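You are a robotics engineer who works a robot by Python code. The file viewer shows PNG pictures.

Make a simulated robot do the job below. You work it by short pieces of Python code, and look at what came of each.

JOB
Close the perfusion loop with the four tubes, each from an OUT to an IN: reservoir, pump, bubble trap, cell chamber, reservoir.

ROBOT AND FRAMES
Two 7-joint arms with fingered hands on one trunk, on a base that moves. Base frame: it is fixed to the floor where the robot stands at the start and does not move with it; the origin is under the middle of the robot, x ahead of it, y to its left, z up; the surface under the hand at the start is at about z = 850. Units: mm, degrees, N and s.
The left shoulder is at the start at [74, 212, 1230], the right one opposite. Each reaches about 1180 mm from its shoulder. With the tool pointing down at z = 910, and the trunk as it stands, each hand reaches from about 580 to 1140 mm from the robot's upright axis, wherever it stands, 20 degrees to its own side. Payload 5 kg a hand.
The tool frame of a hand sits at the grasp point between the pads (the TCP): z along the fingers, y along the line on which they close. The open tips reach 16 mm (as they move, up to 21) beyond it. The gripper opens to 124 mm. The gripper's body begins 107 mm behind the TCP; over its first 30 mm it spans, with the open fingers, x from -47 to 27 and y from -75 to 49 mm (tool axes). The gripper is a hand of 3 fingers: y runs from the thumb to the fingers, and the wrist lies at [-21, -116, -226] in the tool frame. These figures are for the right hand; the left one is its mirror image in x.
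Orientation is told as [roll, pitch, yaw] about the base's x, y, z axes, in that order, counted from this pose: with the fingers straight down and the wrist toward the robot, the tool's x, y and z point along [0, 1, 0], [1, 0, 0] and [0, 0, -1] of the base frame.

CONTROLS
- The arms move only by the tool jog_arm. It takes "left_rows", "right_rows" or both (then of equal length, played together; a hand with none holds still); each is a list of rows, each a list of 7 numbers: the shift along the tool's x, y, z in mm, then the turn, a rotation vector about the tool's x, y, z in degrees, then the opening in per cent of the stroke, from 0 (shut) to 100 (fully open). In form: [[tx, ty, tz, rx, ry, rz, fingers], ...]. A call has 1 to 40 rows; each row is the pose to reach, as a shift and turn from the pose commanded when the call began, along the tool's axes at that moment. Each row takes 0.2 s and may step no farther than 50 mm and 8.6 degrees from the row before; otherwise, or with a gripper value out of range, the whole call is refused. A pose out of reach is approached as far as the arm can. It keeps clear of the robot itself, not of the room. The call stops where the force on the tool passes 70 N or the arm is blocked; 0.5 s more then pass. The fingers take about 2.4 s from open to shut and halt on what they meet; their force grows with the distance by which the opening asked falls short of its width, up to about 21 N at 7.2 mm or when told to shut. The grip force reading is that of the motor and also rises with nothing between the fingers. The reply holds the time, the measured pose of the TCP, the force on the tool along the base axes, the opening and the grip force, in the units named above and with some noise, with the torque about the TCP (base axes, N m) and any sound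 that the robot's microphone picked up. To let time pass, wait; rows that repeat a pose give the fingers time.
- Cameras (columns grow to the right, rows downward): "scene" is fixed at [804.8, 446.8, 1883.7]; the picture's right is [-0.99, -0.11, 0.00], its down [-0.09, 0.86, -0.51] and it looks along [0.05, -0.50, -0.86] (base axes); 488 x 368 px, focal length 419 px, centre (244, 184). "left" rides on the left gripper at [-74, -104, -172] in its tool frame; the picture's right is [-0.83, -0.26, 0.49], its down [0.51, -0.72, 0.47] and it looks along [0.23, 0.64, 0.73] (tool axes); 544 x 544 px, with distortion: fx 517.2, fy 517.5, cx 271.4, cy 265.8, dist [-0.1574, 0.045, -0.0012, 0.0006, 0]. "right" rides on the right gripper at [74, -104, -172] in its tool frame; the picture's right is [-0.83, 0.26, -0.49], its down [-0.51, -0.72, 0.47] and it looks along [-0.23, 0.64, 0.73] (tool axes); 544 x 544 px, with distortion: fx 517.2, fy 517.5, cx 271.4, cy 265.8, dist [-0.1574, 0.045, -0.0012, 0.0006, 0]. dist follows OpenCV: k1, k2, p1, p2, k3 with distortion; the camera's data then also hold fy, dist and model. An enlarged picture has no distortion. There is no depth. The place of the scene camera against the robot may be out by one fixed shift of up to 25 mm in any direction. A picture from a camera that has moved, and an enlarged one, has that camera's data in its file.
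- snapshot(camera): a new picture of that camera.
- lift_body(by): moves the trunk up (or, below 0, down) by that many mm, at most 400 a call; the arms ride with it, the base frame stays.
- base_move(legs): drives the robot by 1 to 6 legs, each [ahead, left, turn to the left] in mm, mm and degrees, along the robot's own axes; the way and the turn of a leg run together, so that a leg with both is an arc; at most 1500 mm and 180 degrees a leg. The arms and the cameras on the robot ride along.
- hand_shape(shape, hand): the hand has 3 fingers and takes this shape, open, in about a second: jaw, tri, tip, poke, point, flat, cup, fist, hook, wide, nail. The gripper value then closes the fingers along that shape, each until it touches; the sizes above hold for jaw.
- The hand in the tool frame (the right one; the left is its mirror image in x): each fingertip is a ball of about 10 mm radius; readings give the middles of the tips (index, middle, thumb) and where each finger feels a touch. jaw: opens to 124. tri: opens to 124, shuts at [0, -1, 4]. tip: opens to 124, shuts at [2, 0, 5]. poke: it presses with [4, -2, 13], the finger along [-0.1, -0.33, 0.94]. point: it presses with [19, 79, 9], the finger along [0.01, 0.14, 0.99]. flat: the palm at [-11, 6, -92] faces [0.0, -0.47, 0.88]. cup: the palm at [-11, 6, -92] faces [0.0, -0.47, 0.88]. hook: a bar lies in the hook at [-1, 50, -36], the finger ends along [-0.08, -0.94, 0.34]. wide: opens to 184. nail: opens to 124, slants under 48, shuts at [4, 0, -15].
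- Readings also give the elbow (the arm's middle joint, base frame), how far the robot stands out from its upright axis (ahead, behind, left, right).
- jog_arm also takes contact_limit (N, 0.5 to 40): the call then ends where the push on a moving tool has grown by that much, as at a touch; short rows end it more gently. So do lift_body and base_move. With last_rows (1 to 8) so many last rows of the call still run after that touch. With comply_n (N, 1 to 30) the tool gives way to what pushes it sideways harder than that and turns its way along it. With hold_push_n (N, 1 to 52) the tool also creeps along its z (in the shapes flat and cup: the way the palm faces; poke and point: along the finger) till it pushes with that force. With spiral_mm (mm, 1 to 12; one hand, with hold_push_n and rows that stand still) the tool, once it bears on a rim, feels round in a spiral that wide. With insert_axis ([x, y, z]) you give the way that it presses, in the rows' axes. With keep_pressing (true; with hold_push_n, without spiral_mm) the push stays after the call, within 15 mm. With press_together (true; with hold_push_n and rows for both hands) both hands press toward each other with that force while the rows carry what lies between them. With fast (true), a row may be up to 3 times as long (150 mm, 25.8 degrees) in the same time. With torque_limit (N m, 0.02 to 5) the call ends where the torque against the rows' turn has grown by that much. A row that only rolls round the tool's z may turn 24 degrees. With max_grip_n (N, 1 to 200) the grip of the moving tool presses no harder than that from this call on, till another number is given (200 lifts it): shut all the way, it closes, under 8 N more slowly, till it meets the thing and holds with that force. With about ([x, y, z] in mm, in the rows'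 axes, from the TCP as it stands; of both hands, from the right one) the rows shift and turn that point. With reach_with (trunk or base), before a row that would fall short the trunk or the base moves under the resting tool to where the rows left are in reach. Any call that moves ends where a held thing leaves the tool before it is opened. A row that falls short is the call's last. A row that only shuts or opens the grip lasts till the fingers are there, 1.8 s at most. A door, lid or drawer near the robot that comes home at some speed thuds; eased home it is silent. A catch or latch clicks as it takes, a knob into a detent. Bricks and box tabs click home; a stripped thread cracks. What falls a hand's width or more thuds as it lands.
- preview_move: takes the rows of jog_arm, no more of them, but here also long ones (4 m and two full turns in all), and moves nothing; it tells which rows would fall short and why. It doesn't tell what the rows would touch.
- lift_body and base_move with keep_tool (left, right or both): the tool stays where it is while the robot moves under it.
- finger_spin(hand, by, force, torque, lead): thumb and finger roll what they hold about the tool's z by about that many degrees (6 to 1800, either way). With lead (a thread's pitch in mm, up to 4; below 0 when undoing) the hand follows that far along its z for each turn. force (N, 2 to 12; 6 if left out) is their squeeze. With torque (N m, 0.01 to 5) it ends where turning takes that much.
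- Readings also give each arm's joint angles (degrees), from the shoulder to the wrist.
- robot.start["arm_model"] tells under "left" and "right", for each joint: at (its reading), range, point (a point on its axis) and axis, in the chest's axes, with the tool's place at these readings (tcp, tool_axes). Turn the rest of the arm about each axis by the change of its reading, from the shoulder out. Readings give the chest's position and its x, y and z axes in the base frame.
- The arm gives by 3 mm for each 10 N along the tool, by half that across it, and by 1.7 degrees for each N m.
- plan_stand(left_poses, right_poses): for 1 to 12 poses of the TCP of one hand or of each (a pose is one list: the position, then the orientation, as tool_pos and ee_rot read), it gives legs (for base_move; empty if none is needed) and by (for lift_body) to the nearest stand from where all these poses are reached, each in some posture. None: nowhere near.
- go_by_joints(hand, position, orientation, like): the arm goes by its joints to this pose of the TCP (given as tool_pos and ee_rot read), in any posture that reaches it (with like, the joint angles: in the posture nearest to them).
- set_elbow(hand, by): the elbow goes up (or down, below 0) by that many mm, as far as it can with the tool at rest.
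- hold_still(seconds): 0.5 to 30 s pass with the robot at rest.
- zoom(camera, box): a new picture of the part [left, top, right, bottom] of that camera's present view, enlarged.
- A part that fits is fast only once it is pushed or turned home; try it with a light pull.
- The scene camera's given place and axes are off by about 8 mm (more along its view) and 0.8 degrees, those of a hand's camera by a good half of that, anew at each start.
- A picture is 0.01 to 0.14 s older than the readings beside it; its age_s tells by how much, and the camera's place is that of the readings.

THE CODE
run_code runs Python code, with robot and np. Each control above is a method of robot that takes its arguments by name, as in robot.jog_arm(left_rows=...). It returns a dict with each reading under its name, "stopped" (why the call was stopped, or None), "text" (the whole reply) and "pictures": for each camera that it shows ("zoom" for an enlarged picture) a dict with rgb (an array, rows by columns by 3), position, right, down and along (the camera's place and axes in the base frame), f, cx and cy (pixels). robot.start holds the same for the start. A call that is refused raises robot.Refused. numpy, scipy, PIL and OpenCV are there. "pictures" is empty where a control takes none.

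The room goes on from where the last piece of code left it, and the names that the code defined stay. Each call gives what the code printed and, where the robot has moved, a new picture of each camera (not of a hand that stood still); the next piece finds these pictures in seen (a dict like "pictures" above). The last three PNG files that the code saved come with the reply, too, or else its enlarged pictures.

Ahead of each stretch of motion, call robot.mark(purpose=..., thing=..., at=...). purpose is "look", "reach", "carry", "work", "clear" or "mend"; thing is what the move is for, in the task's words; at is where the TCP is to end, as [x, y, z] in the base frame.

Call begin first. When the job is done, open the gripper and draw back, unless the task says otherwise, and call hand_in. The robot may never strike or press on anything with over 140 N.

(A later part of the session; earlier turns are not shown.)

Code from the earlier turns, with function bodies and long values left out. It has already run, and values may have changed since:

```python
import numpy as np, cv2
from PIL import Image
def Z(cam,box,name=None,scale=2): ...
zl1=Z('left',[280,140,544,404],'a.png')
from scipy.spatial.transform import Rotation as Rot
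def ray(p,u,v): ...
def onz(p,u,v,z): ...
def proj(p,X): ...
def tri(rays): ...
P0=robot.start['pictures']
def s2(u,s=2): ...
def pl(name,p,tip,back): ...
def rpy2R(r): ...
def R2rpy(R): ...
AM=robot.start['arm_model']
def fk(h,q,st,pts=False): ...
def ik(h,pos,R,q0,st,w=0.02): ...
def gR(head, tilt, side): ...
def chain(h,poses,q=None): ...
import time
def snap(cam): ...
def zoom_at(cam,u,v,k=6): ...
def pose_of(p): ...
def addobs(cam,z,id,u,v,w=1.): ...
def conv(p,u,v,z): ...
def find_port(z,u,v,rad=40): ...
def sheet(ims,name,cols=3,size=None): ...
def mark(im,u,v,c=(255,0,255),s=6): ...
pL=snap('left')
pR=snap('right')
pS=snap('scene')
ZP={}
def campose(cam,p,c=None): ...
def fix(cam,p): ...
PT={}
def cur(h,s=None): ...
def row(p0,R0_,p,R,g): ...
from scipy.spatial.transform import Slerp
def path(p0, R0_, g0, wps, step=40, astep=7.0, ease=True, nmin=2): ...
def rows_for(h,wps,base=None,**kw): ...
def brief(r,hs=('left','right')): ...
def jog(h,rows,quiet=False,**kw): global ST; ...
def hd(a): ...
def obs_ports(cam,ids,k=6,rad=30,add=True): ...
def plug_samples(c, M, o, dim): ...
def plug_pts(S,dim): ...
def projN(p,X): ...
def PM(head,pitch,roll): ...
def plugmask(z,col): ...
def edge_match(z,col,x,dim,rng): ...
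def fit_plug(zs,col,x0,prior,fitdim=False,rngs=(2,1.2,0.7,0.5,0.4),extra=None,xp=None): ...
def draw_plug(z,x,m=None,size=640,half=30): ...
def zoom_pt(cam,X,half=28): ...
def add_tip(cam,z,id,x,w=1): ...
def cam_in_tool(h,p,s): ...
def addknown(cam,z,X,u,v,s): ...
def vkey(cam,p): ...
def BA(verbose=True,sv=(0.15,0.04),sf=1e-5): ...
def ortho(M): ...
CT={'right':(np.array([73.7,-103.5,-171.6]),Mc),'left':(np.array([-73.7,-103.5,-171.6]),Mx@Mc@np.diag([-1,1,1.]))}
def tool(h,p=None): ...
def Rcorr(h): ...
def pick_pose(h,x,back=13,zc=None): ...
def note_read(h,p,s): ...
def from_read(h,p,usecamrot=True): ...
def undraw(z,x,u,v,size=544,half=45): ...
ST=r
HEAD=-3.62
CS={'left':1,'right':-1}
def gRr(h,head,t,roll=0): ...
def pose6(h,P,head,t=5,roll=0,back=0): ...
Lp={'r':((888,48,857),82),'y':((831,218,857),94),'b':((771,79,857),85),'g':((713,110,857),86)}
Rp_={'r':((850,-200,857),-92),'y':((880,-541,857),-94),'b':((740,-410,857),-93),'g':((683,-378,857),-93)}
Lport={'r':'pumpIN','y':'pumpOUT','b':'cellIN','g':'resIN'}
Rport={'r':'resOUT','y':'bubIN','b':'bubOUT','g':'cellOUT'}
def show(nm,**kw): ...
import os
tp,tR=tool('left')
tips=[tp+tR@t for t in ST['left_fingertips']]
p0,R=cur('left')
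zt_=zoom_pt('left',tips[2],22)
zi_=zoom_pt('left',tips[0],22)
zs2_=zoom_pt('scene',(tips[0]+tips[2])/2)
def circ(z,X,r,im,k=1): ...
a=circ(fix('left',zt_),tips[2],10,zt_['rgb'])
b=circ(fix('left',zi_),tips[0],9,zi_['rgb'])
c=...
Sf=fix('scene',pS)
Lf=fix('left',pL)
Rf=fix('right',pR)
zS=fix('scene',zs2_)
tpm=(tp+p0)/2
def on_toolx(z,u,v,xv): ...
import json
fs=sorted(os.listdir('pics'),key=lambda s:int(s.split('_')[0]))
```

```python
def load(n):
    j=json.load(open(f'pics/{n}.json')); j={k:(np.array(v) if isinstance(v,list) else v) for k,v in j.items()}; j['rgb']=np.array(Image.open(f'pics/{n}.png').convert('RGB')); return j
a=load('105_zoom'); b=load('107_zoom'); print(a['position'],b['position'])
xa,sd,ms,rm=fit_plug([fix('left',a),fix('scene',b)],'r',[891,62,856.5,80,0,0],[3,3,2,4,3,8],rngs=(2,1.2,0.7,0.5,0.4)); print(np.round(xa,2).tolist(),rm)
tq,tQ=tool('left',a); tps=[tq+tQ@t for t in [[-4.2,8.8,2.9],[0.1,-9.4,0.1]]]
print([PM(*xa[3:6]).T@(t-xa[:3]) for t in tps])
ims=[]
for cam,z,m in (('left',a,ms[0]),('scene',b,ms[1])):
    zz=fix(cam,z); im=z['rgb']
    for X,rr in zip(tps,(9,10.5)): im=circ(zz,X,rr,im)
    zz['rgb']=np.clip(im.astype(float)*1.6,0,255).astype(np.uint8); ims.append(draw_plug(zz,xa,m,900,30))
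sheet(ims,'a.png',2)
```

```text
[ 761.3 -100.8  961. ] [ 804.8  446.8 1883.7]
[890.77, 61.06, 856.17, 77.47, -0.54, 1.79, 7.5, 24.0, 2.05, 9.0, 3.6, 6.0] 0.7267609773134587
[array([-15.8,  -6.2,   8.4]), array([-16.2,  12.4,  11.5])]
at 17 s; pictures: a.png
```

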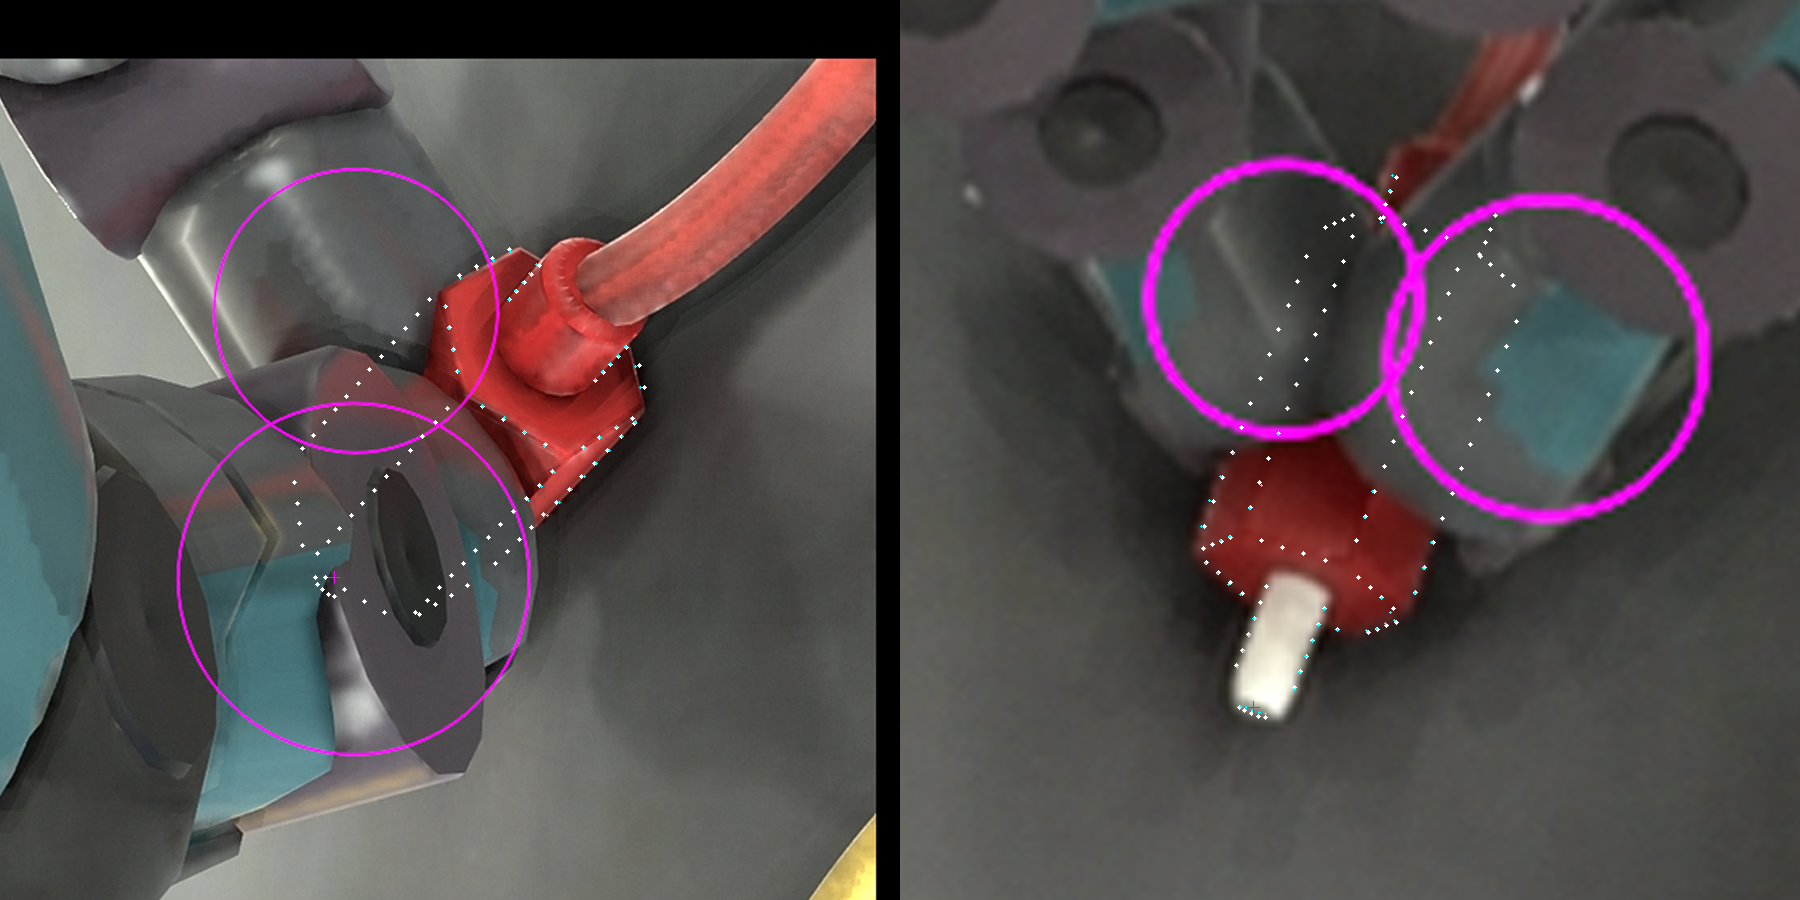

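```python
def rod(a,t):
    K=np.array([[0,-a[2],a[1]],[a[2],0,-a[0]],[-a[1],a[0],0]]); return np.eye(3)+np.sin(t)*K+(1-np.cos(t))*K@K
MD={h:dict(a=np.array(AM[h]['axis'])/np.linalg.norm(AM[h]['axis'],axis=1)[:,None],p=np.array(AM[h]['point']),at=np.array(AM[h]['at']),rg=np.array(AM[h]['range']),tcp=np.array(AM[h]['tcp']),T=ortho(np.array(AM[h]['tool_axes']).T)) for h in AM}
def FK(h,q,c,C):
    m=MD[h]; R=C.copy(); t=c.copy(); P=[];A=[]
    for i in range(7):
        P.append(R@m['p'][i]+t); A.append(R@m['a'][i])
        Ri=rod(m['a'][i],np.radians(q[i]-m['at'][i])); t=t+R@(m['p'][i]-Ri@m['p'][i]); R=R@Ri
    return R@m['tcp']+t,R@m['T'],np.array(P),np.array(A)
def IK(h,pos,Rt,q,c,C,null=0.,it=40):
    m=MD[h]; q=np.array(q,float); lo,hi=m['rg'].T
    for k in range(it):
        p,R,P,A=FK(h,q,c,C); e=np.r_[pos-p,Rot.from_matrix(Rt@R.T).as_rotvec()*300]
        if np.linalg.norm(e)<0.3 and (null==0 or k>5): break
        J=np.r_[np.cross(A,p-P).T,A.T*300]; Ji=J.T@np.linalg.inv(J@J.T+np.eye(6)*50)
        dq=np.degrees(Ji@e)
        if null and k<=5:
            g=np.exp(-(q-lo)/12)-np.exp(-(hi-q)/12); dq+=(np.eye(7)-Ji@J)@g*null
        dq*=min(1,20/max(np.abs(dq).max(),1e-9)); q=np.clip(q+dq,lo,hi)
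    return q,np.linalg.norm(e),P
def margin(h,q): return float(np.min(np.minimum(q-MD[h]['rg'][:,0],MD[h]['rg'][:,1]-q)))
def tcp_pose(h,P,head,t=12,roll=0,back=0):
    R=gRr(h,head,t,roll); return np.array(P,float)-back*hd(head)-R@[-4*CS[h],-1,-11],R
C0=ortho(np.array(ST['chest axes']).T); c0=np.array(ST['chest position'])
rng=np.random.default_rng(0)
def best_chain(h,A,B,c,C,n=14,seeds=None):
    best=[]
    for k in range(n):
        q=rng.uniform(*MD[h]['rg'].T) if seeds is None or k>=len(seeds) else seeds[k]
        q,e,P=IK(h,*A,q,c,C)
        if e>1: continue
        for _ in range(3): q,e,P=IK(h,*A,q,c,C,null=25)
        qa=q.copy();Pa=P; mm=margin(h,q); ok=e<1; sl=Slerp([0,1],Rot.from_matrix([A[1],B[1]])); zmin=P[3][2]
        for s in np.linspace(0,1,7)[1:]:
            q,e,P=IK(h,A[0]+(B[0]-A[0])*s,sl(s).as_matrix(),q,c,C,null=20); ok&=e<1; mm=min(mm,margin(h,q)); zmin=min(zmin,P[3][2])
            if not ok: break
        if ok and zmin>1000: best.append((mm,qa,q,Pa[3],P[3]))
    best.sort(key=lambda b:-b[0]); return best
t0=time.time()
for bx,by in [(250,-75),(320,-75)]:
    c=c0+[bx,by,0]; print('stand',bx,by)
    for col in 'rybg':
        for h,pk,po,roll in [('left',Lp,Lport,0),('right',Rp_,Rport,0),('right',Lp,Lport,25),('left',Rp_,Rport,-25)]:
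            b=best_chain(h,tcp_pose(h,*pk[col]),tcp_pose(h,PT[po[col]],HEAD,12,roll,16),c,C0,10)
            print(col,h,po[col],*( [round(b[0][0]),np.round(b[0][1]).astype(int),np.round(b[0][2]).astype(int),np.round(b[0][3]).astype(int),np.round(b[0][4]).astype(int)] if b else ['none']))
print(time.time()-t0)
```

```text
stand 250 -75
r left pumpIN none
r right resOUT 16 [ 122   27 -117   93  -58   91   64] [ 129    0 -122   82  -89   96   -4] [ 762 -480 1248] [ 796 -255 1302]
r right pumpIN 3 [ 95  24 -88 116  30 -88 103] [ 103  -20  -81   50   57 -100  167] [ 741 -447 1056] [ 749  -93 1124]
r left resOUT 11 [ 118   22 -113  121   37  -71  116] [107  35 -89 104  66 -94 161] [ 778  287 1214] [ 729  379 1153]
y left pumpOUT 15 [ 122   46 -117  100  -66   96   57] [ 129   41 -122  104 -115   92  -23] [ 679  458 1240] [ 703  423 1287]
y right bubIN 14 [ 125   53 -122   86  -71  101   37] [ 130   39 -123  107 -110   95  -13] [ 637 -650 1251] [ 707 -568 1293]
y right pumpOUT 2 [ 110    4 -104  106   39  -78  113] [ 101   -8  -80   67   57 -104  170] [ 797 -285 1158] [ 774 -185 1101]
y left bubIN none
b left cellIN 18 [ 120   35 -114  108  -65   93   68] [ 130    3 -122   88  -94   94   -7] [ 734  383 1231] [ 796  127 1308]
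b right bubOUT 14 [ 121   57 -115  114  -72   97   61] [ 130   49 -123  109 -116   95  -20] [ 610 -673 1229] [ 659 -627 1280]
b right cellIN 4 [ 113   16 -110  126   36  -87  128] [ 102   33  -83  104   64 -101  168] [ 790 -385 1176] [ 730 -516 1119]
b left bubOUT 9 [ 112   -5 -107  110 -140   85  -56] [ 113  -14  -98   65 -104   92   -8] [ 793   63 1169] [ 776  -16 1187]
g left resIN 17 [ 120   41 -115  118  -68   91   72] [ 130   26 -123  102 -106   93  -13] [ 705  426 1229] [ 760  319 1307]
g right cellOUT 16 [ 121   58 -117  122  -72   93   69] [ 131   24 -124  102 -101   95   -6] [ 606 -676 1228] [ 766 -453 1312]
g right resIN 15 [ 121    5 -117  129 -140   86  -38] [ 119    8 -104   86 -100   87   -1] [ 803 -298 1240] [ 802 -316 1227]
g left cellOUT 18 [ 114   -5 -110  119 -140   89  -47] [ 118   11 -103   91 -102   87   -5] [ 795   60 1184] [ 800  190 1224]
stand 320 -75
r left pumpIN 17 [ 121   28 -116  100  -63   94   62] [ 130   54 -123  115 -121   93  -25] [ 830  334 1242] [ 698  503 1275]
r right resOUT 18 [ 117   33 -110  105  -64   92   74] [ 131    1 -122   93  -87   96    5] [ 812 -521 1212] [ 864 -263 1319]
r right pumpIN 7 [ 110   21 -106  124 -145   86  -57] [ 114  -16  -99   65 -100   93    2] [ 846 -429 1160] [ 841 -120 1194]
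r left resOUT none
y left pumpOUT 15 [ 122   51 -117  111  -68   94   63] [ 131   44 -124  115 -116   95  -16] [ 717  490 1237] [ 751  449 1291]
y right bubIN 7 [-37 129  32  98 -63  87  37] [ -44  140   49  118 -108   93   -5] [ 694 -647 1335] [ 765 -575 1327]
y right pumpOUT none
y left bubIN none
b left cellIN 19 [ 121   37 -116  119  -66   88   75] [ 132    3 -122   99  -92   95    2] [ 795  398 1237] [ 863  131 1325]
b right bubOUT 13 [ 116   63 -111  124  -75   98   67] [ 131   53 -124  119 -117   98  -14] [ 636 -701 1208] [ 699 -654 1280]
b right cellIN none
b left bubOUT 10 [ 113   -9 -109  116 -139   90  -47] [ 115  -13 -100   76 -101   92    2] [ 857   27 1177] [ 851   -4 1200]
g left resIN 17 [ 117   44 -113  127  -71   89   80] [ 132   28 -125  113 -106   94   -5] [ 759  446 1209] [ 821  334 1318]
g right cellOUT 12 [ 109   64 -105  132  -77   97   75] [ 133   25 -125  112 -100   96    3] [ 627 -704 1182] [ 829 -467 1322]
g right resIN 10 [ 122   -2 -119  134 -138   92  -27] [ 121    9 -106   96  -98   87    9] [ 870 -241 1251] [ 871 -327 1244]
g left cellOUT 0 [ 109   -9 -109  123   38  -98  136] [  92   12  -75  101   54 -114  172] [ 853   30 1144] [ 826  197 1034]
9.614025115966797
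at 17 s; pictures: none, as the robot has not moved
```

```python
Lp['r']=((889,47,857),80)
seedsA=[np.array([118,10,-112,120,-140,88,-45.])]; seedsB=[np.array([122,50,-117,100,-68,95,60.])]
for bx,by in [(280,50),(280,125),(330,75),(230,125),(330,150)]:
    c=c0+[bx,by,0]; print('stand',bx,by)
    for col in 'rybg':
        for pk,po,sd_ in [(Lp,Lport,seedsA),(Rp_,Rport,seedsB)]:
            out=[]
            for roll in (0,15):
                b=best_chain('right',tcp_pose('right',*pk[col]),tcp_pose('right',PT[po[col]],HEAD,12,roll,16),c,C0,1,sd_)
                out+=[round(b[0][0]),np.round(b[0][2]).astype(int)] if b else ['none']
            print(col,po[col],np.round(b[0][1]).astype(int) if b else '',*out)
```

```text
stand 280 50
r pumpIN [ 116   36 -113  127 -146   75  -60] 6 [ 121  -17 -115   60  -91  104   -7] 15 [ 120   -8 -107   72  -96   95   -2]
r resOUT [ 123   42 -117  102  -65   94   60] 17 [ 131   14 -124   99  -95   95   -1] 20 [ 128   24 -117  104  -99   87   -1]
y pumpOUT [ 117   16 -113  123 -143   75  -59] 14 [ 125   -8 -117   75  -89  101   -3] 21 [ 121    2 -108   83  -96   94    1]
y bubIN [ 125   62 -122   83  -78  103   26] 12 [ 128   56 -121  112 -120   96  -23] 12 [ 124   63 -112  112 -115   86  -29]
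b cellIN [ 117   30 -118  139 -151   84  -50] 5 [ 129   31 -121  108 -106   98   -6] 5 [ 123   41 -110  111 -108   92  -10]
b bubOUT [ 123   71 -118  114  -79  102   49] 11 [ 127   64 -119  111 -125   93  -31] 12 [ 123   70 -111  109 -117   84  -38]
g resIN [ 120   20 -122  143 -149   89  -39] 1 [ 129    6 -121   91  -92   97    0] 1 [ 124   16 -111   98  -99   91    1]
g cellOUT [ 121   74 -116  123  -79  101   56] 12 [ 131   40 -124  111 -110   96  -11] 14 [ 126   49 -115  113 -110   88  -15]
stand 280 125
r pumpIN [ 114   48 -110  130 -148   72  -68] 14 [ 125   -9 -117   73  -90  101   -4] 14 [ 121    1 -108   82  -97   94    0]
r resOUT [ 124   49 -119  101  -68   97   54] 16 [ 131   23 -124  104 -100   95   -3] 18 [ 128   33 -117  108 -103   87   -5]
y pumpOUT [ 116   27 -113  129 -147   74  -63] 15 [ 127    0 -119   84  -91   99   -2] 15 [ 122   10 -109   91  -98   93    0]
y bubIN [ 124   64 -122   75  -82  104   16] 11 [ 126   63 -118  110 -124   94  -31] 11 [ 123   70 -110  109 -117   84  -37]
b cellIN [ 112   45 -115  143 -155   81  -61] 1 [ 127   41 -119  110 -112   99  -12] 1 [ 119   50 -106  112 -113   93  -17]
b bubOUT [ 124   76 -118  109  -83  105   40] 9 [ 125   70 -115  107 -128   90  -40] 10 [ 121   75 -108  104 -117   81  -47]
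g resIN  none none
g cellOUT [ 120   81 -115  119  -84  105   46] 9 [ 130   49 -122  111 -116   96  -18] 10 [ 125   58 -113  112 -113   87  -23]
stand 330 75
r pumpIN [ 116   40 -114  135 -150   79  -58] 9 [ 125  -14 -117   74  -86  102    1] 9 [ 122   -4 -109   83  -93   94    6]
r resOUT [ 122   48 -117  110  -68   94   63] 17 [ 132   18 -124  108  -96   95    5] 20 [ 129   29 -117  113 -101   88    4]
y pumpOUT [ 118   17 -115  130 -146   79  -54] 14 [ 128   -5 -119   86  -87   99    4] 14 [ 124    5 -110   94  -95   93    7]
y bubIN [ 126   69 -121   89  -82  104   26] 10 [ 128   63 -120  119 -123   98  -23] 11 [ 123   70 -111  118 -118   87  -29]
b cellIN  none none
b bubOUT [ 121   78 -116  119  -82  104   49] 8 [ 126   71 -117  117 -128   95  -32] 10 [ 122   78 -109  115 -119   85  -39]
g resIN  none none
g cellOUT [ 117   82 -113  128  -83  103   55] 10 [ 131   46 -125  119 -112   98   -8] 11 [ 126   56 -115  120 -112   90  -14]
stand 230 125
r pumpIN [ 115   46 -109  124 -145   68  -72] 13 [ 122  -10 -116   63  -94  102  -11] 19 [ 119    0 -106   73  -99   95   -7]
r resOUT [ 124   44 -120   93  -66   97   49] 16 [ 130   21 -123   96 -101   94   -9] 18 [ 127   31 -116  100 -102   86  -11]
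y pumpOUT [ 116   28 -111  123 -145   69  -69] 15 [ 125   -1 -117   75  -94  100   -9] 19 [ 120    9 -107   83 -100   94   -6]
y bubIN [ 123   57 -123   64  -79  104   12] 11 [ 126   59 -117  102 -123   91  -34] 11 [ 123   64 -110  101 -115   82  -40]
b cellIN [ 112   46 -112  138 -152   76  -65] 6 [ 125   38 -116  102 -113   98  -17] 6 [ 118   47 -104  104 -112   92  -22]
b bubOUT [ 125   70 -120  102  -80  104   37] 10 [ 125   65 -116   99 -126   88  -42] 11 [ 122   70 -109   97 -115   79  -48]
g resIN [ 114   39 -117  143 -154   83  -56] 1 [ 127   14 -119   90  -99   97   -8] 1 [ 122   24 -108   95 -103   92   -9]
g cellOUT [ 123   75 -118  112  -81  104   44] 11 [ 128   45 -121  103 -115   94  -22] 11 [ 125   53 -113  104 -111   85  -27]
stand 330 150
r pumpIN [ 111   53 -110  137 -152   74  -68] 7 [ 128   -5 -118   85  -87   99    4] 7 [ 123    5 -109   93  -95   94    7]
r resOUT [ 124   55 -119  109  -71   97   56] 16 [ 132   27 -125  113 -101   96    1] 18 [ 128   38 -117  116 -105   89   -2]
y pumpOUT [ 116   29 -115  136 -150   78  -59] 8 [ 129    3 -120   95  -90   98    5] 8 [ 124   14 -111  101  -98   93    6]
y bubIN [ 125   71 -121   81  -85  105   17] 10 [ 125   71 -116  116 -128   95  -32] 10 [ 121   77 -108  115 -119   85  -39]
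b cellIN  none none
b bubOUT [ 119   84 -113  114  -87  107   39] 6 [ 123   78 -113  112 -131   91  -42] 8 [ 118   82 -104  110 -119   81  -48]
g resIN  none none
g cellOUT [ 113   88 -109  123  -87  106   44] 6 [ 130   55 -122  119 -119   98  -17] 8 [ 124   64 -112  119 -116   89  -23]
at 17 s; pictures: none, as the robot has not moved
```

```python
za=Z('left',[0,330,214,544],None); 
im=cv2.rotate(za['rgb'],cv2.ROTATE_90_CLOCKWISE); Image.fromarray(cv2.resize(im,None,fx=2,fy=2)).save('a.png')
pm=P0['left']; Image.fromarray(cv2.resize(pm['rgb'][200:,:340],None,fx=3,fy=3,interpolation=cv2.INTER_CUBIC)).save('b.png')
pm2=load('100_left'); Image.fromarray(cv2.resize(cv2.rotate(pm2['rgb'],cv2.ROTATE_90_CLOCKWISE),None,fx=2,fy=2,interpolation=cv2.INTER_CUBIC)).save('c.png')
Lf=fix('left',P0['left'])
print('table corner',onz(Lf,247,265,850),'left edge',onz(Lf,295,455,850))
for u,v in [(222,345),(262,392),(290,420),(35,480),(100,510),(30,400),(150,500)]: print((u,v),onz(Lf,u,v,0),onz(Lf,u,v,850))
```

```text
table corner [1181.   427.6  850. ] left edge [834.9 449.7 850. ]
(222, 345) [1665.9  953.8    0. ] [1059.4  515.   850. ]
(262, 392) [1406.   849.6    0. ] [946.4 469.8 850. ]
(290, 420) [1264.6  782.3    0. ] [885.  440.5 850. ]
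(35, 480) [1539.5 2030.9    0. ] [1004.4  982.9  850. ]
(100, 510) [1278.1 1654.4    0. ] [890.9 819.4 850. ]
(30, 400) [1957.5 2060.     0. ] [1186.   995.6  850. ]
(150, 500) [1228.3 1403.    -0. ] [869.2 710.2 850. ]
at 17 s; pictures: a.png, b.png, c.png
```

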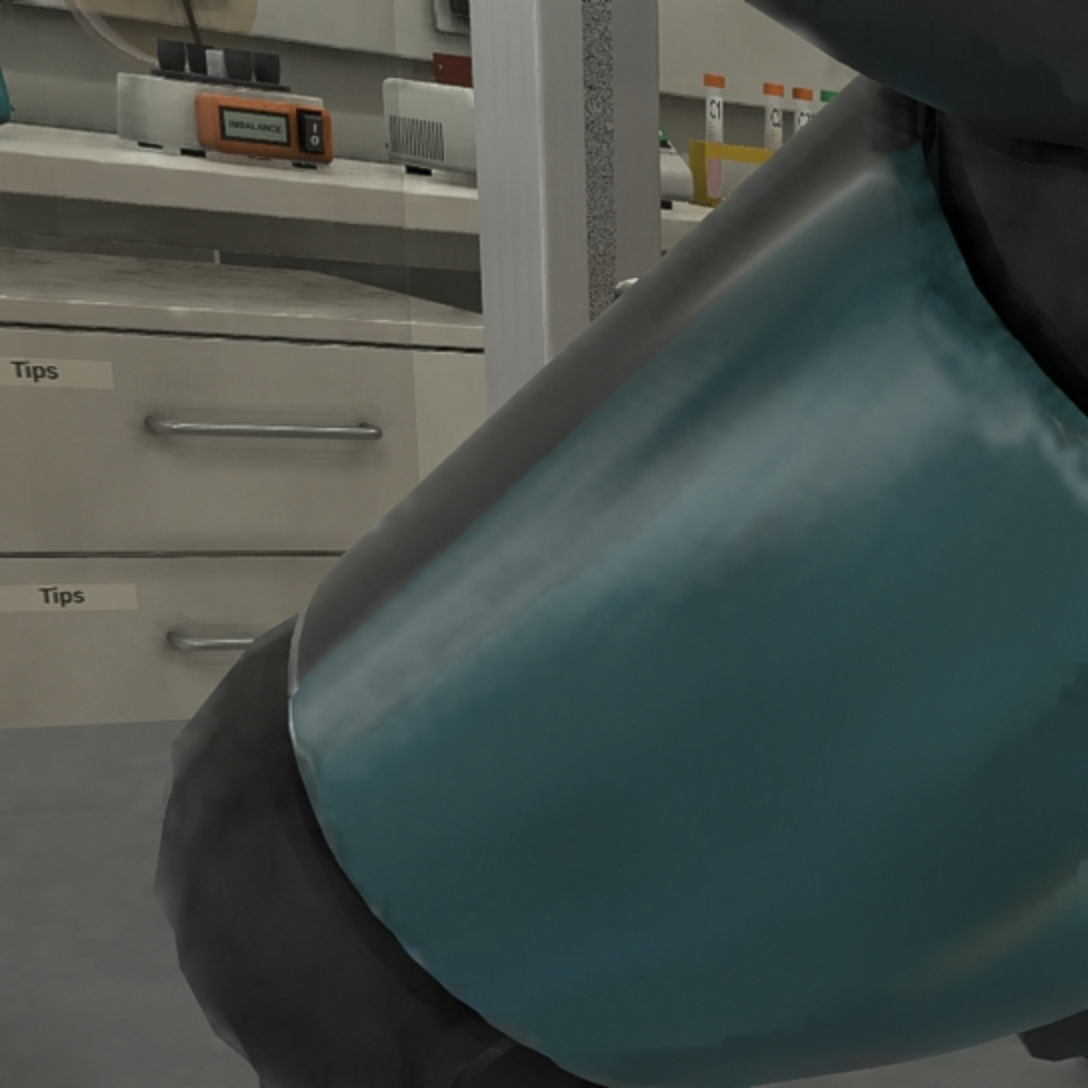

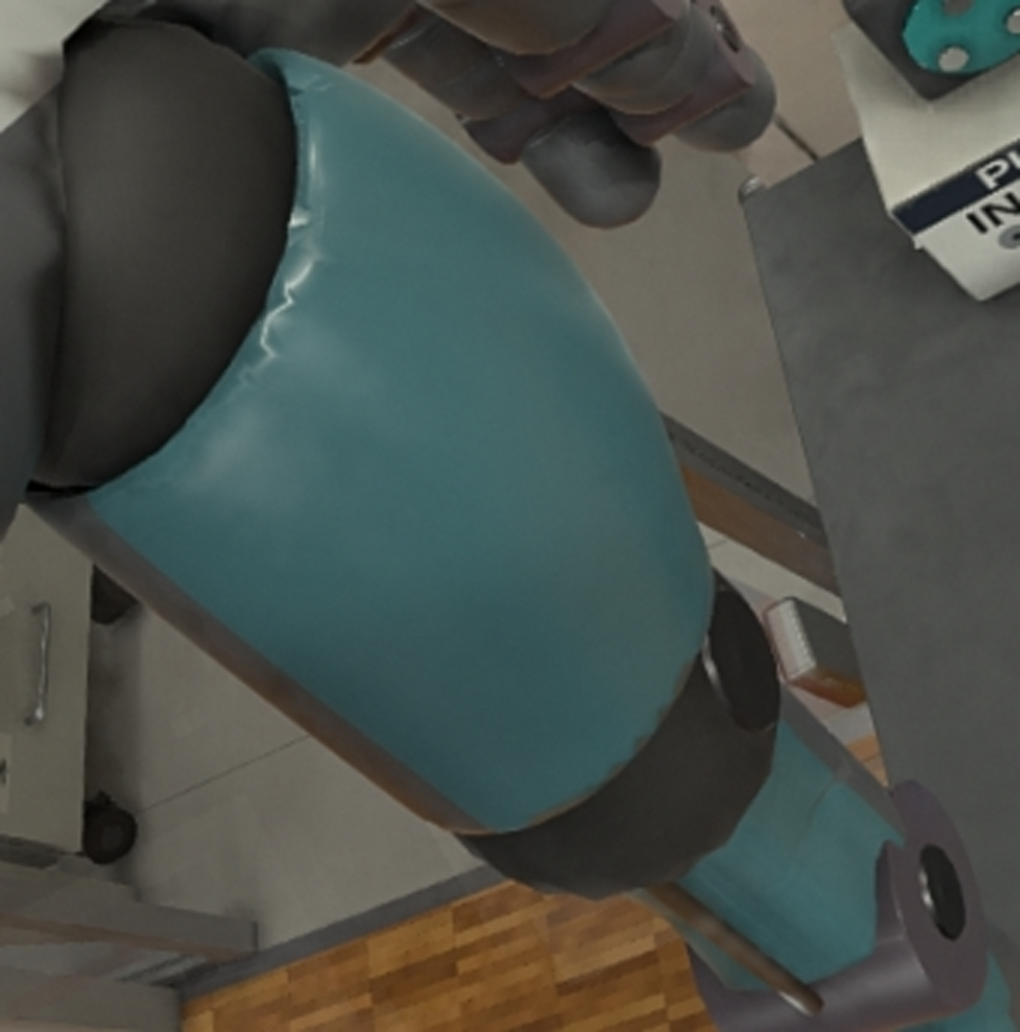

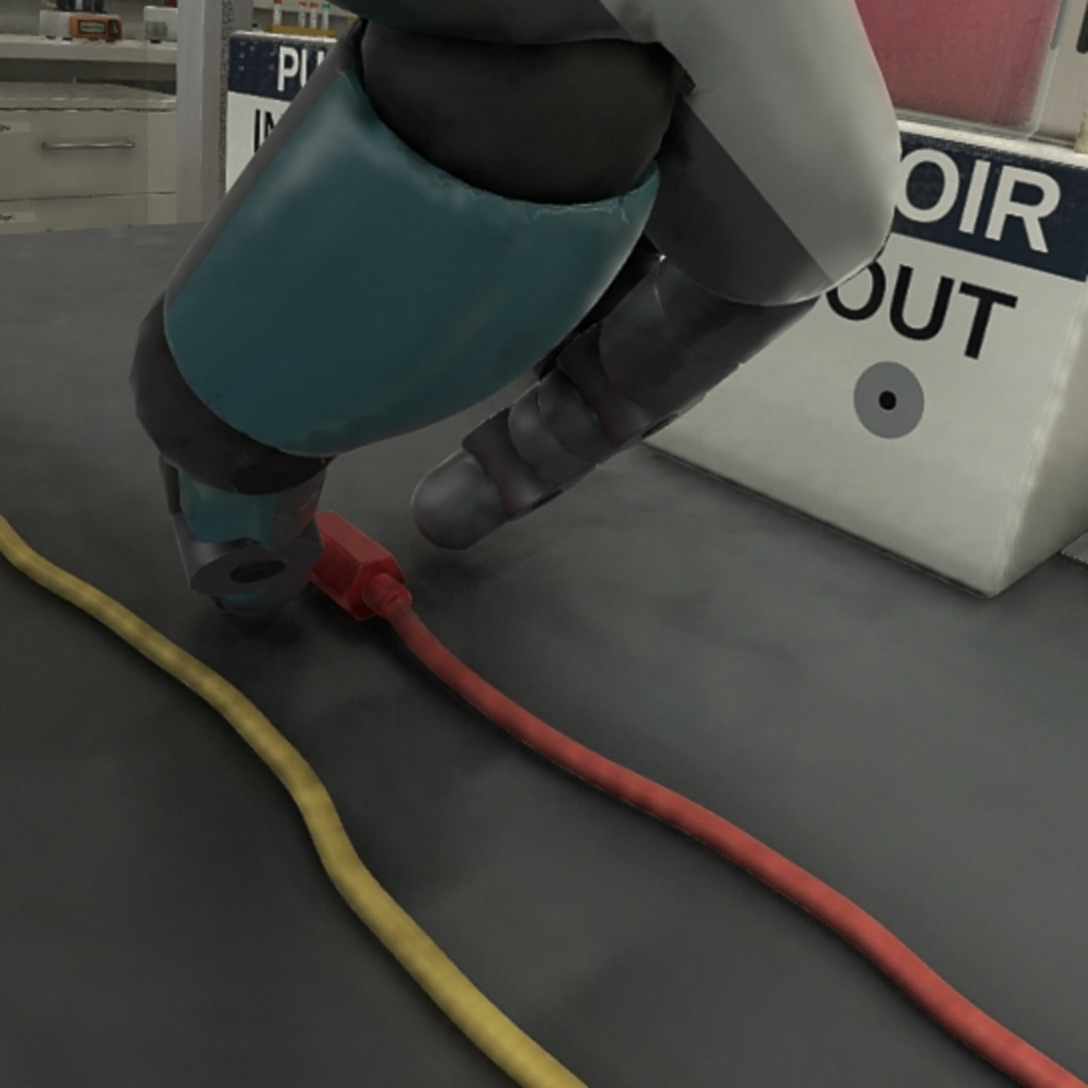

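```python
BX,BY=220,110
Cw=np.array([900,850,1140.]); tgt=np.array([1015,80,890.])
def look_pose(h,Cw,tgt,px,roll):
    d=(tgt-Cw)/np.linalg.norm(tgt-Cw); dc=np.array([(px[0]-271.4)/517,(px[1]-265.8)/517,1]); dc/=np.linalg.norm(dc); dt=CT[h][1]@dc
    R=Rot.align_vectors([d,[0,0,-1]],[dt,[0,0,1]],weights=[1e4,1])[0].as_matrix()
    R=Rot.from_rotvec(d*np.radians(roll)).as_matrix()@R
    return Cw-R@CT[h][0],R
qL=np.array(ST['left_joint angles']); p0,R=cur('left')
for roll in range(-180,180,30):
    p,Rl=look_pose('left',Cw,tgt,(400,220),roll); p=p-[BX,BY,0]
    q=qL.copy(); mm=99; worst=0
    for pp,RR,_ in path(p0,R,0,[(p0+[-30,20,120],R,0),(p,Rl,0)],step=80,astep=14):
        q,e,P=IK('left',pp,RR,q,c0,C0,null=10); mm=min(mm,margin('left',q)); worst=max(worst,e)
    print(roll,p+[BX,BY,0],R2rpy(Rl),'turn',round(np.degrees(Rot.from_matrix(Rl@R.T).magnitude())),'m',round(mm),'e',round(worst),np.round(q).astype(int),'elbow',P[3]+[BX,BY,0],'wrist',P[5]+[BX,BY,0])
```

```text
-180 [ 853.   644.7 1104.8] [175.3  69.6 -86.5] turn 165 m 1 e 0 [ 90  84 -70  76 163 -88  83] elbow [ 371.3  793.  1202. ] wrist [ 798.2  891.2 1135.5]
-150 [ 848.2  657.  1064.9] [-120.8   58.4  -37.2] turn 145 m 6 e 0 [ 78  79 -57  69 158 -92  52] elbow [ 400.2  783.6 1164.6] wrist [ 819.3  908.1 1093.1]
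-120 [ 864.7  671.1 1028.9] [-93.8  36.  -26.1] turn 127 m 14 e 0 [ 78  70 -51  57 150 -97  22] elbow [ 451.5  761.  1125. ] wrist [ 860.1  922.5 1067.6]
-90 [ 898.2  683.4 1006.5] [-75.7  12.6 -27.9] turn 111 m 12 e 0 [  86   62  -53   43  143 -103   -8] elbow [ 518.6  727.8 1114.3] wrist [ 909.6  930.5 1065.7]
-60 [ 939.5  690.5 1003.7] [-57.2  -9.2 -36.7] turn 100 m 7 e 0 [  96   54  -56   28  138 -108  -40] elbow [ 586.6  687.4 1133. ] wrist [ 954.6  930.  1088. ]
-30 [ 977.7  690.5 1021.3] [-33.2 -26.4 -53.6] turn 94 m 4 e 0 [ 104   48  -59   18  135 -111  -70] elbow [ 629.6  656.1 1164.4] wrist [ 982.9  921.  1128.4]
0 [1002.5  683.4 1054.5] [ -1.2 -34.  -79.4] turn 95 m 8 e 0 [ 104   52  -57   28  138 -107  -92] elbow [ 607.3  678.4 1172.1] wrist [ 987.2  906.2 1176.1]
30 [1007.3  671.1 1094.4] [  31.6  -28.3 -106.1] turn 104 m 14 e 0 [ 102   59  -55   43  142 -101 -115] elbow [ 562.1  713.5 1172.5] wrist [ 966.2  889.4 1218.5]
60 [ 990.8  657.  1130.4] [  56.9  -12.1 -124.4] turn 117 m 12 e 0 [  98   66  -55   58  147  -95 -140] elbow [ 506.9  746.5 1175.7] wrist [ 925.4  875.  1244. ]
90 [ 957.4  644.7 1152.8] [  75.9    9.2 -134.3] turn 135 m 4 e 0 [  87   72  -44   69  149  -92 -168] elbow [ 451.3  768.8 1165.8] wrist [ 875.8  867.1 1245.9]
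120 [ 916.   637.7 1155.5] [  93.7   32.5 -137.1] turn 154 m 15 e 0 [125  82 -99  77 -15  86 -29] elbow [ 394.9  789.3 1236.4] wrist [ 830.8  867.5 1223.7]
150 [ 877.8  637.6 1138. ] [ 118.2   55.3 -129. ] turn 174 m 0 e 202 [ 167   82 -147   77 -164  -89  109] elbow [ 371.4  791.8 1273.6] wrist [ 799.9  893.5 1224.9]
at 17 s; pictures: none, as the robot has not moved
```

```python
pk,Rl=look_pose('left',Cw,tgt,(400,220),-100); pk0=pk-[BX,BY,0]
p0,R=cur('left'); sl=Slerp([0,1],Rot.from_matrix([R,Rl]))
wps=[(p0+[-25,25,90],sl(0.08).as_matrix(),20),((p0+pk0)/2+[0,0,90],sl(0.55).as_matrix(),20),(pk0,Rl,20)]
rows=rows_for('left',wps,step=45,astep=7.5); print(len(rows))
pv=robot.preview_move(left_rows=rows); print(pv['text'])
if pv['text'].startswith('every row'):
    robot.mark(purpose='clear',thing='left hand, out of the right hand\'s way',at=pk0.tolist())
    r=jog('left',rows); print(r['stands out'])
```

```text
19
every row is in reach
left fingertips at the last pose, as now bent (base frame): [[690.0, 572.0, 1009.0], [685.0, 624.0, 1007.0], [653.0, 592.0, 1023.0]]
t 19.4 stopped: stopped in row 12 (left hand): the arm was blocked; the commanded pose is now the measured one
left [779.3, 301.0, 1042.1] [-24.8, 14.7, -9.7] F [0.2, 0.0, 0.2] T [0.01, 0.04, 0.01] gap 24.8 gf 0.1
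   tips [[-4.4, 22.0, -15.2], [12.6, -3.5, -57.1], [-3.2, -23.5, -15.4]] q [96.5, 57.1, -55.8, 91.0, 89.5, -76.5, 30.5] elbow [347.1, 597.5, 1146.2]
  > left joints allow a turn about the tool's z of: [110.0, -140.0]
  > the left forearm leant on something, up to 21 N
  > stops so far: 1
  > stopped in row 12 (left hand): the arm was blocked; the commanded pose is now the measured one
[864.0, 261.0, 688.0, 699.0]
at 19 s; pictures: scene, left
```

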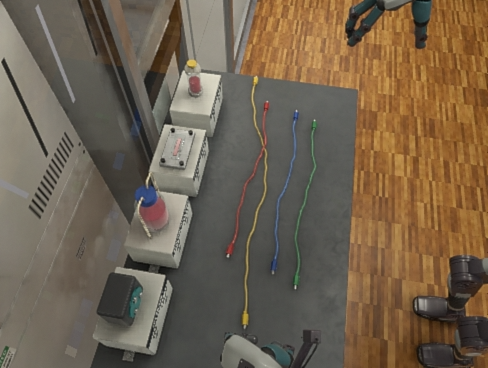

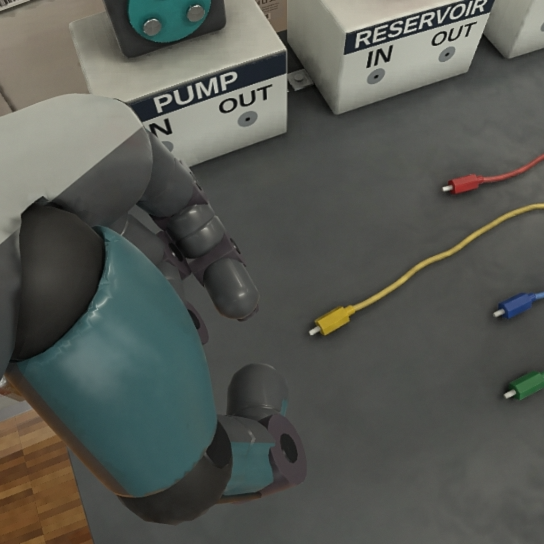

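```python
print(FK('left',ST['left_joint angles'],c0,C0)[2])
qL_hit=np.array(ST['left_joint angles'])
p1,R1=cur('left')
robot.mark(purpose='mend',thing='left arm, away from what it touched',at=(p1+[10,-60,0]).tolist())
Rb=Slerp([0,1],Rot.from_matrix([R1,R]))(0.15).as_matrix()
r=jog('left',rows_for('left',[(p1+[10,-60,0],Rb,20)],step=25,astep=5)); print(r['stands out'])
qR=np.array(ST['right_joint angles']); p0,R=cur('right')
for roll in range(-180,180,30):
    p,Rl=look_pose('right',np.array([560,-330,1420.]),np.array([520,650,1150.]),(190,220),roll)
    q=qR.copy(); mm=99; worst=0
    for pp,RR,_ in path(p0,R,0,[(p,Rl,0)],step=80,astep=14):
        q,e,P=IK('right',pp,RR,q,c0,C0,null=5); mm=min(mm,margin('right',q)); worst=max(worst,e)
    print(roll,p,R2rpy(Rl),'turn',round(np.degrees(Rot.from_matrix(Rl@R.T).magnitude())),'m',round(mm),'e',round(worst),np.round(q).astype(int),'elbow',P[3],'wrist',P[5])
```

```text
[[  73.1  126.7 1230.1]
 [  73.1  210.5 1230.1]
 [ 145.6  331.1 1201.6]
 [ 345.6  596.1 1144.8]
 [ 483.4  560.4 1176.4]
 [ 736.5  421.1 1258.3]
 [ 754.8  399.2 1211.3]]
t 20.9 stopped: None
left [788.7, 238.1, 1043.7] [-15.6, 12.6, -7.8] F [1.3, -0.4, 0.2] T [0.04, 0.05, -0.01] gap 24.8 gf 0.1
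   tips [[-4.4, 22.0, -15.2], [12.6, -3.5, -57.1], [-3.2, -23.5, -15.4]] q [99.7, 51.8, -59.0, 95.5, 78.1, -79.2, 38.0] elbow [382.6, 570.5, 1150.0]
  > left joints allow a turn about the tool's z of: [120.0, -150.0]
  > stops so far: 1
[872.0, 261.0, 662.0, 699.0]
-180 [ 487.1 -130.8 1395.1] [169.9  64.1  81.2] turn 133 m 15 e 0 [ 13 103  33 129   0  47 -76] elbow [ 135.6 -674.1 1346.8] wrist [ 466.5 -384.4 1400.6]
-150 [ 510.3 -122.4 1422.5] [-130.    57.4  126.6] turn 154 m 17 e 0 [ 19 109  31 127   5  46 -45] elbow [ 130.1 -658.6 1398.5] wrist [ 462.7 -370.7 1450.9]
-120 [ 544.7 -117.6 1434.8] [-98.3  37.4 142.5] turn 177 m 16 e 0 [ 20 117  31 122  10  48 -17] elbow [ 137.7 -629.3 1459.6] wrist [ 485.5 -357.3 1496. ]
-90 [ 581.  -117.7 1428.9] [-78.   14.8 143.5] turn 161 m 0 e 528 [ -66  139  147  120  -71   75 -172] elbow [ 446.4 -514.3 1234.7] wrist [ 472.2 -225.8 1570. ]
-60 [ 609.6 -122.8 1406.3] [-58.7  -6.9 136.7] turn 139 m 0 e 417 [ -66  141  147  111  -68   80 -172] elbow [ 458.9 -498.1 1233.8] wrist [ 531.1 -239.3 1586.1]
-30 [ 622.8 -131.4 1373. ] [-34.8 -24.5 122. ] turn 119 m 0 e 307 [ -66  140  147  105  -62   82 -172] elbow [ 453.3 -505.5 1234.2] wrist [ 567.9 -271.2 1592.3]
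0 [ 617.  -141.3 1338. ] [ -3.2 -33.6  98.2] turn 101 m 0 e 217 [ -66  135  147  104  -53   79 -172] elbow [ 423.8 -540.3 1236.2] wrist [ 566.8 -321.  1593.7]
30 [ 593.9 -149.8 1310.7] [ 30.6 -29.8  71.9] turn 89 m 0 e 191 [ -66  124  143  107  -40   72 -172] elbow [ 357.4 -599.3 1239.3] wrist [ 545.7 -374.6 1571.5]
60 [ 559.5 -154.6 1298.3] [ 57.7 -15.1  53.1] turn 83 m 0 e 55 [ -66  115  118  107  -26   65 -172] elbow [ 303.2 -633.9 1231.2] wrist [ 623.  -386.7 1412.7]
90 [ 523.2 -154.4 1304.2] [78.4  5.2 43.2] turn 86 m 1 e 0 [ -31  108   68  114   -5   57 -171] elbow [ 237.3 -656.3 1311.7] wrist [ 594.8 -396.  1339.2]
120 [ 494.6 -149.3 1326.9] [97.5 27.7 40.6] turn 97 m 20 e 0 [ -11  106   47  121    1   53 -146] elbow [ 189.6 -666.6 1334.1] wrist [ 542.7 -399.  1336.1]
150 [ 481.4 -140.7 1360.1] [122.2  49.6  48.4] turn 113 m 17 e 0 [   1  102   39  127    0   49 -111] elbow [ 154.  -675.2 1329.7] wrist [ 495.8 -394.7 1358.6]
at 21 s; pictures: scene, left
```

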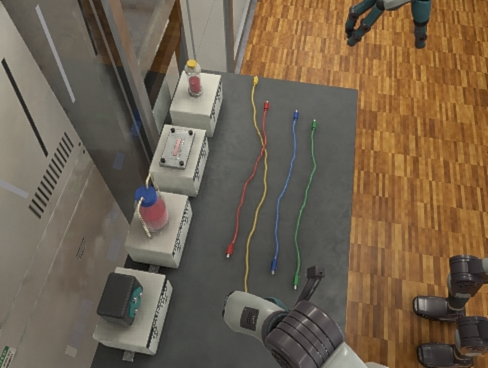

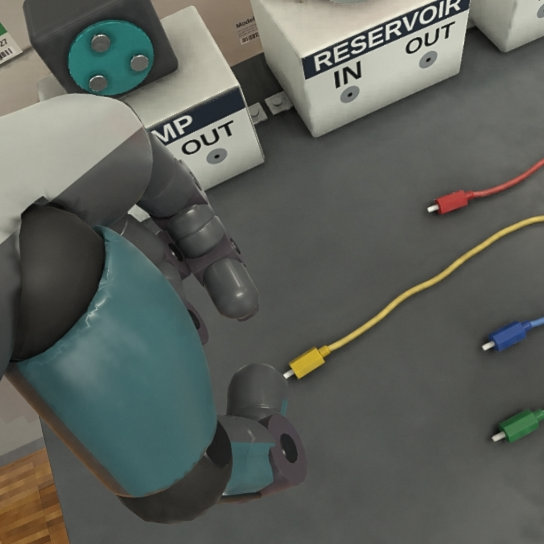

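```python
p,Rl2=look_pose('right',np.array([600,-300,1420.]),np.array([600,650,1200.]),(170,230),115)
rows=rows_for('right',[(p,Rl2,100)],astep=8)
pv=robot.preview_move(right_rows=rows); print(pv['text'])
if pv['text'].startswith('every row'):
    robot.mark(purpose='look',thing='what the left forearm touched',at=p.tolist())
    r=jog('right',rows); print(r['stands out'])
    pr=snap('right'); Image.fromarray(cv2.resize(pr['rgb'],None,fx=2,fy=2,interpolation=cv2.INTER_CUBIC)).save('a.png'); print(pose_of(pr))
```

```text
every row is in reach
right fingertips at the last pose, as now bent (base frame): [[602.0, -73.0, 1304.0], [592.0, -76.0, 1281.0], [495.0, -154.0, 1355.0]]
t 24.1 stopped: None
right [548.2, -116.3, 1327.6] [95.3, 24.6, 36.9] F [-0.8, -0.3, -1.2] T [0.01, -0.02, -0.01] gap 123.8 gf 0.0
   tips [[9.4, 70.5, 3.5], [-16.2, 71.5, 5.8], [0.1, -72.3, 2.2]] q [-18.2, 112.2, 51.3, 116.9, 4.6, 47.7, -153.2] elbow [236.0, -644.5, 1358.1]
  > right joints allow a turn about the tool's z of: [120.0, -20.0]
  > stops so far: 1
[872.0, 261.0, 663.0, 736.0]
{'position': array([ 598.7, -301.5, 1422.9]), 'right': array([ 0.2, -0.4, -0.9]), 'down': array([-1. , -0.1, -0.1]), 'along': array([-0. ,  0.9, -0.4])}
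at 24 s; pictures: scene, right, a.png
```

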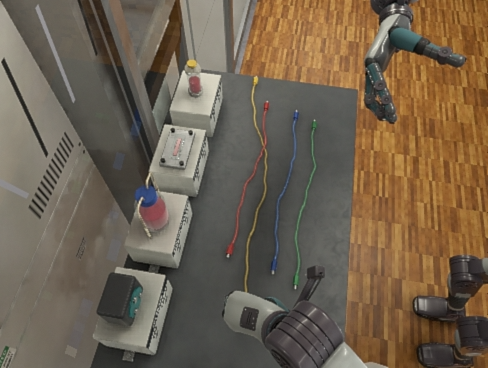

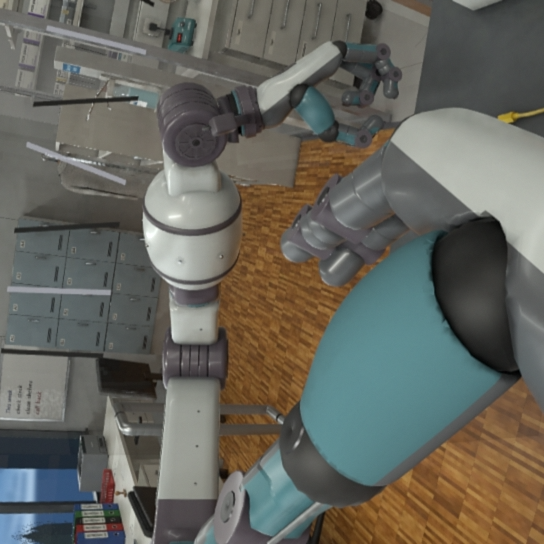

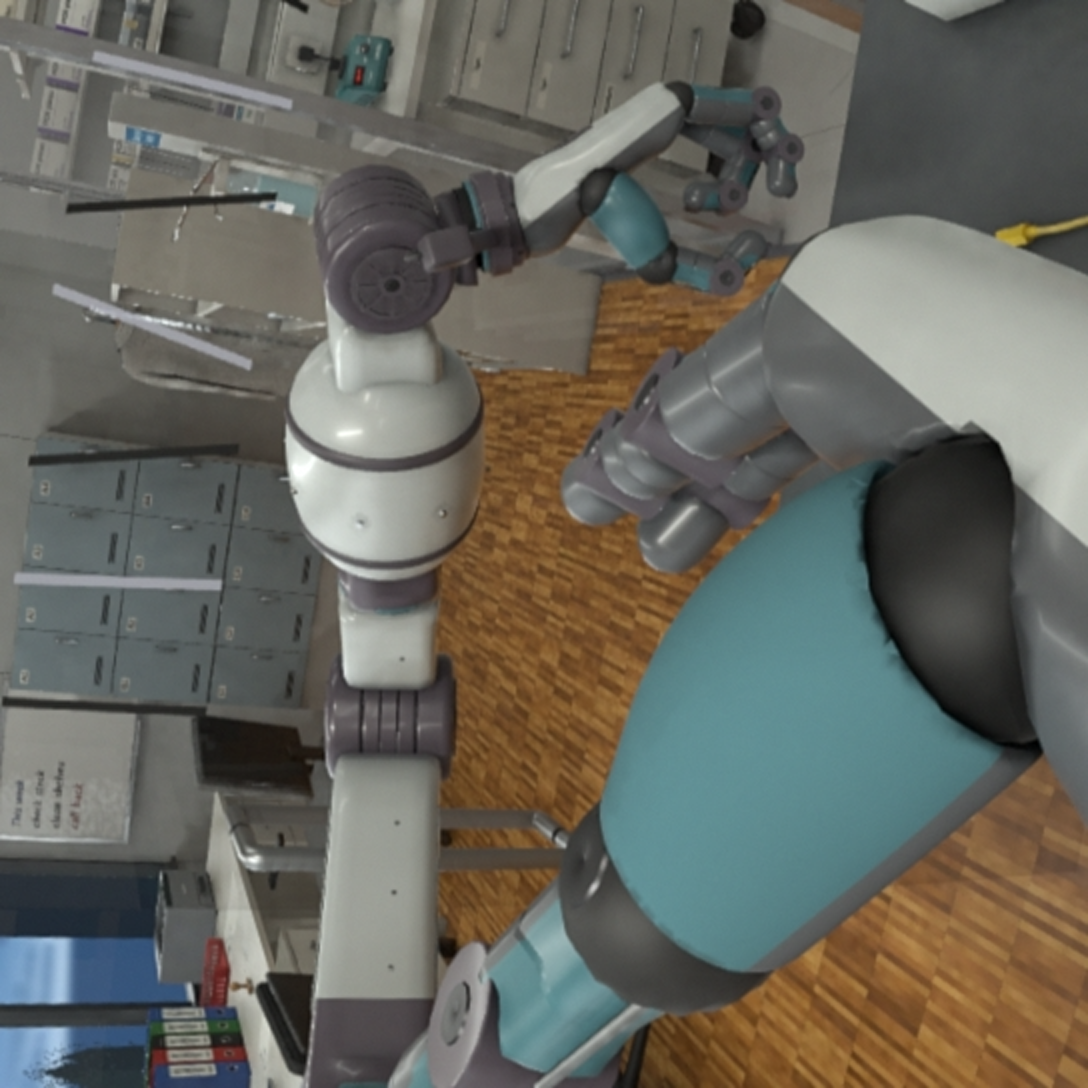

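```python
def up(im,k=1): return cv2.resize(cv2.rotate(im,cv2.ROTATE_90_CLOCKWISE),None,fx=k,fy=k,interpolation=cv2.INTER_CUBIC)
Image.fromarray(up(pr['rgb'],3)).save('a.png')
zA=Z('right',[0,0,280,280]); zB=Z('right',[0,200,280,480])
Image.fromarray(up(zA['rgb'],2)).save('b.png'); Image.fromarray(up(zB['rgb'],2)).save('c.png')
```

```text
at 24 s; pictures: a.png, b.png, c.png
```

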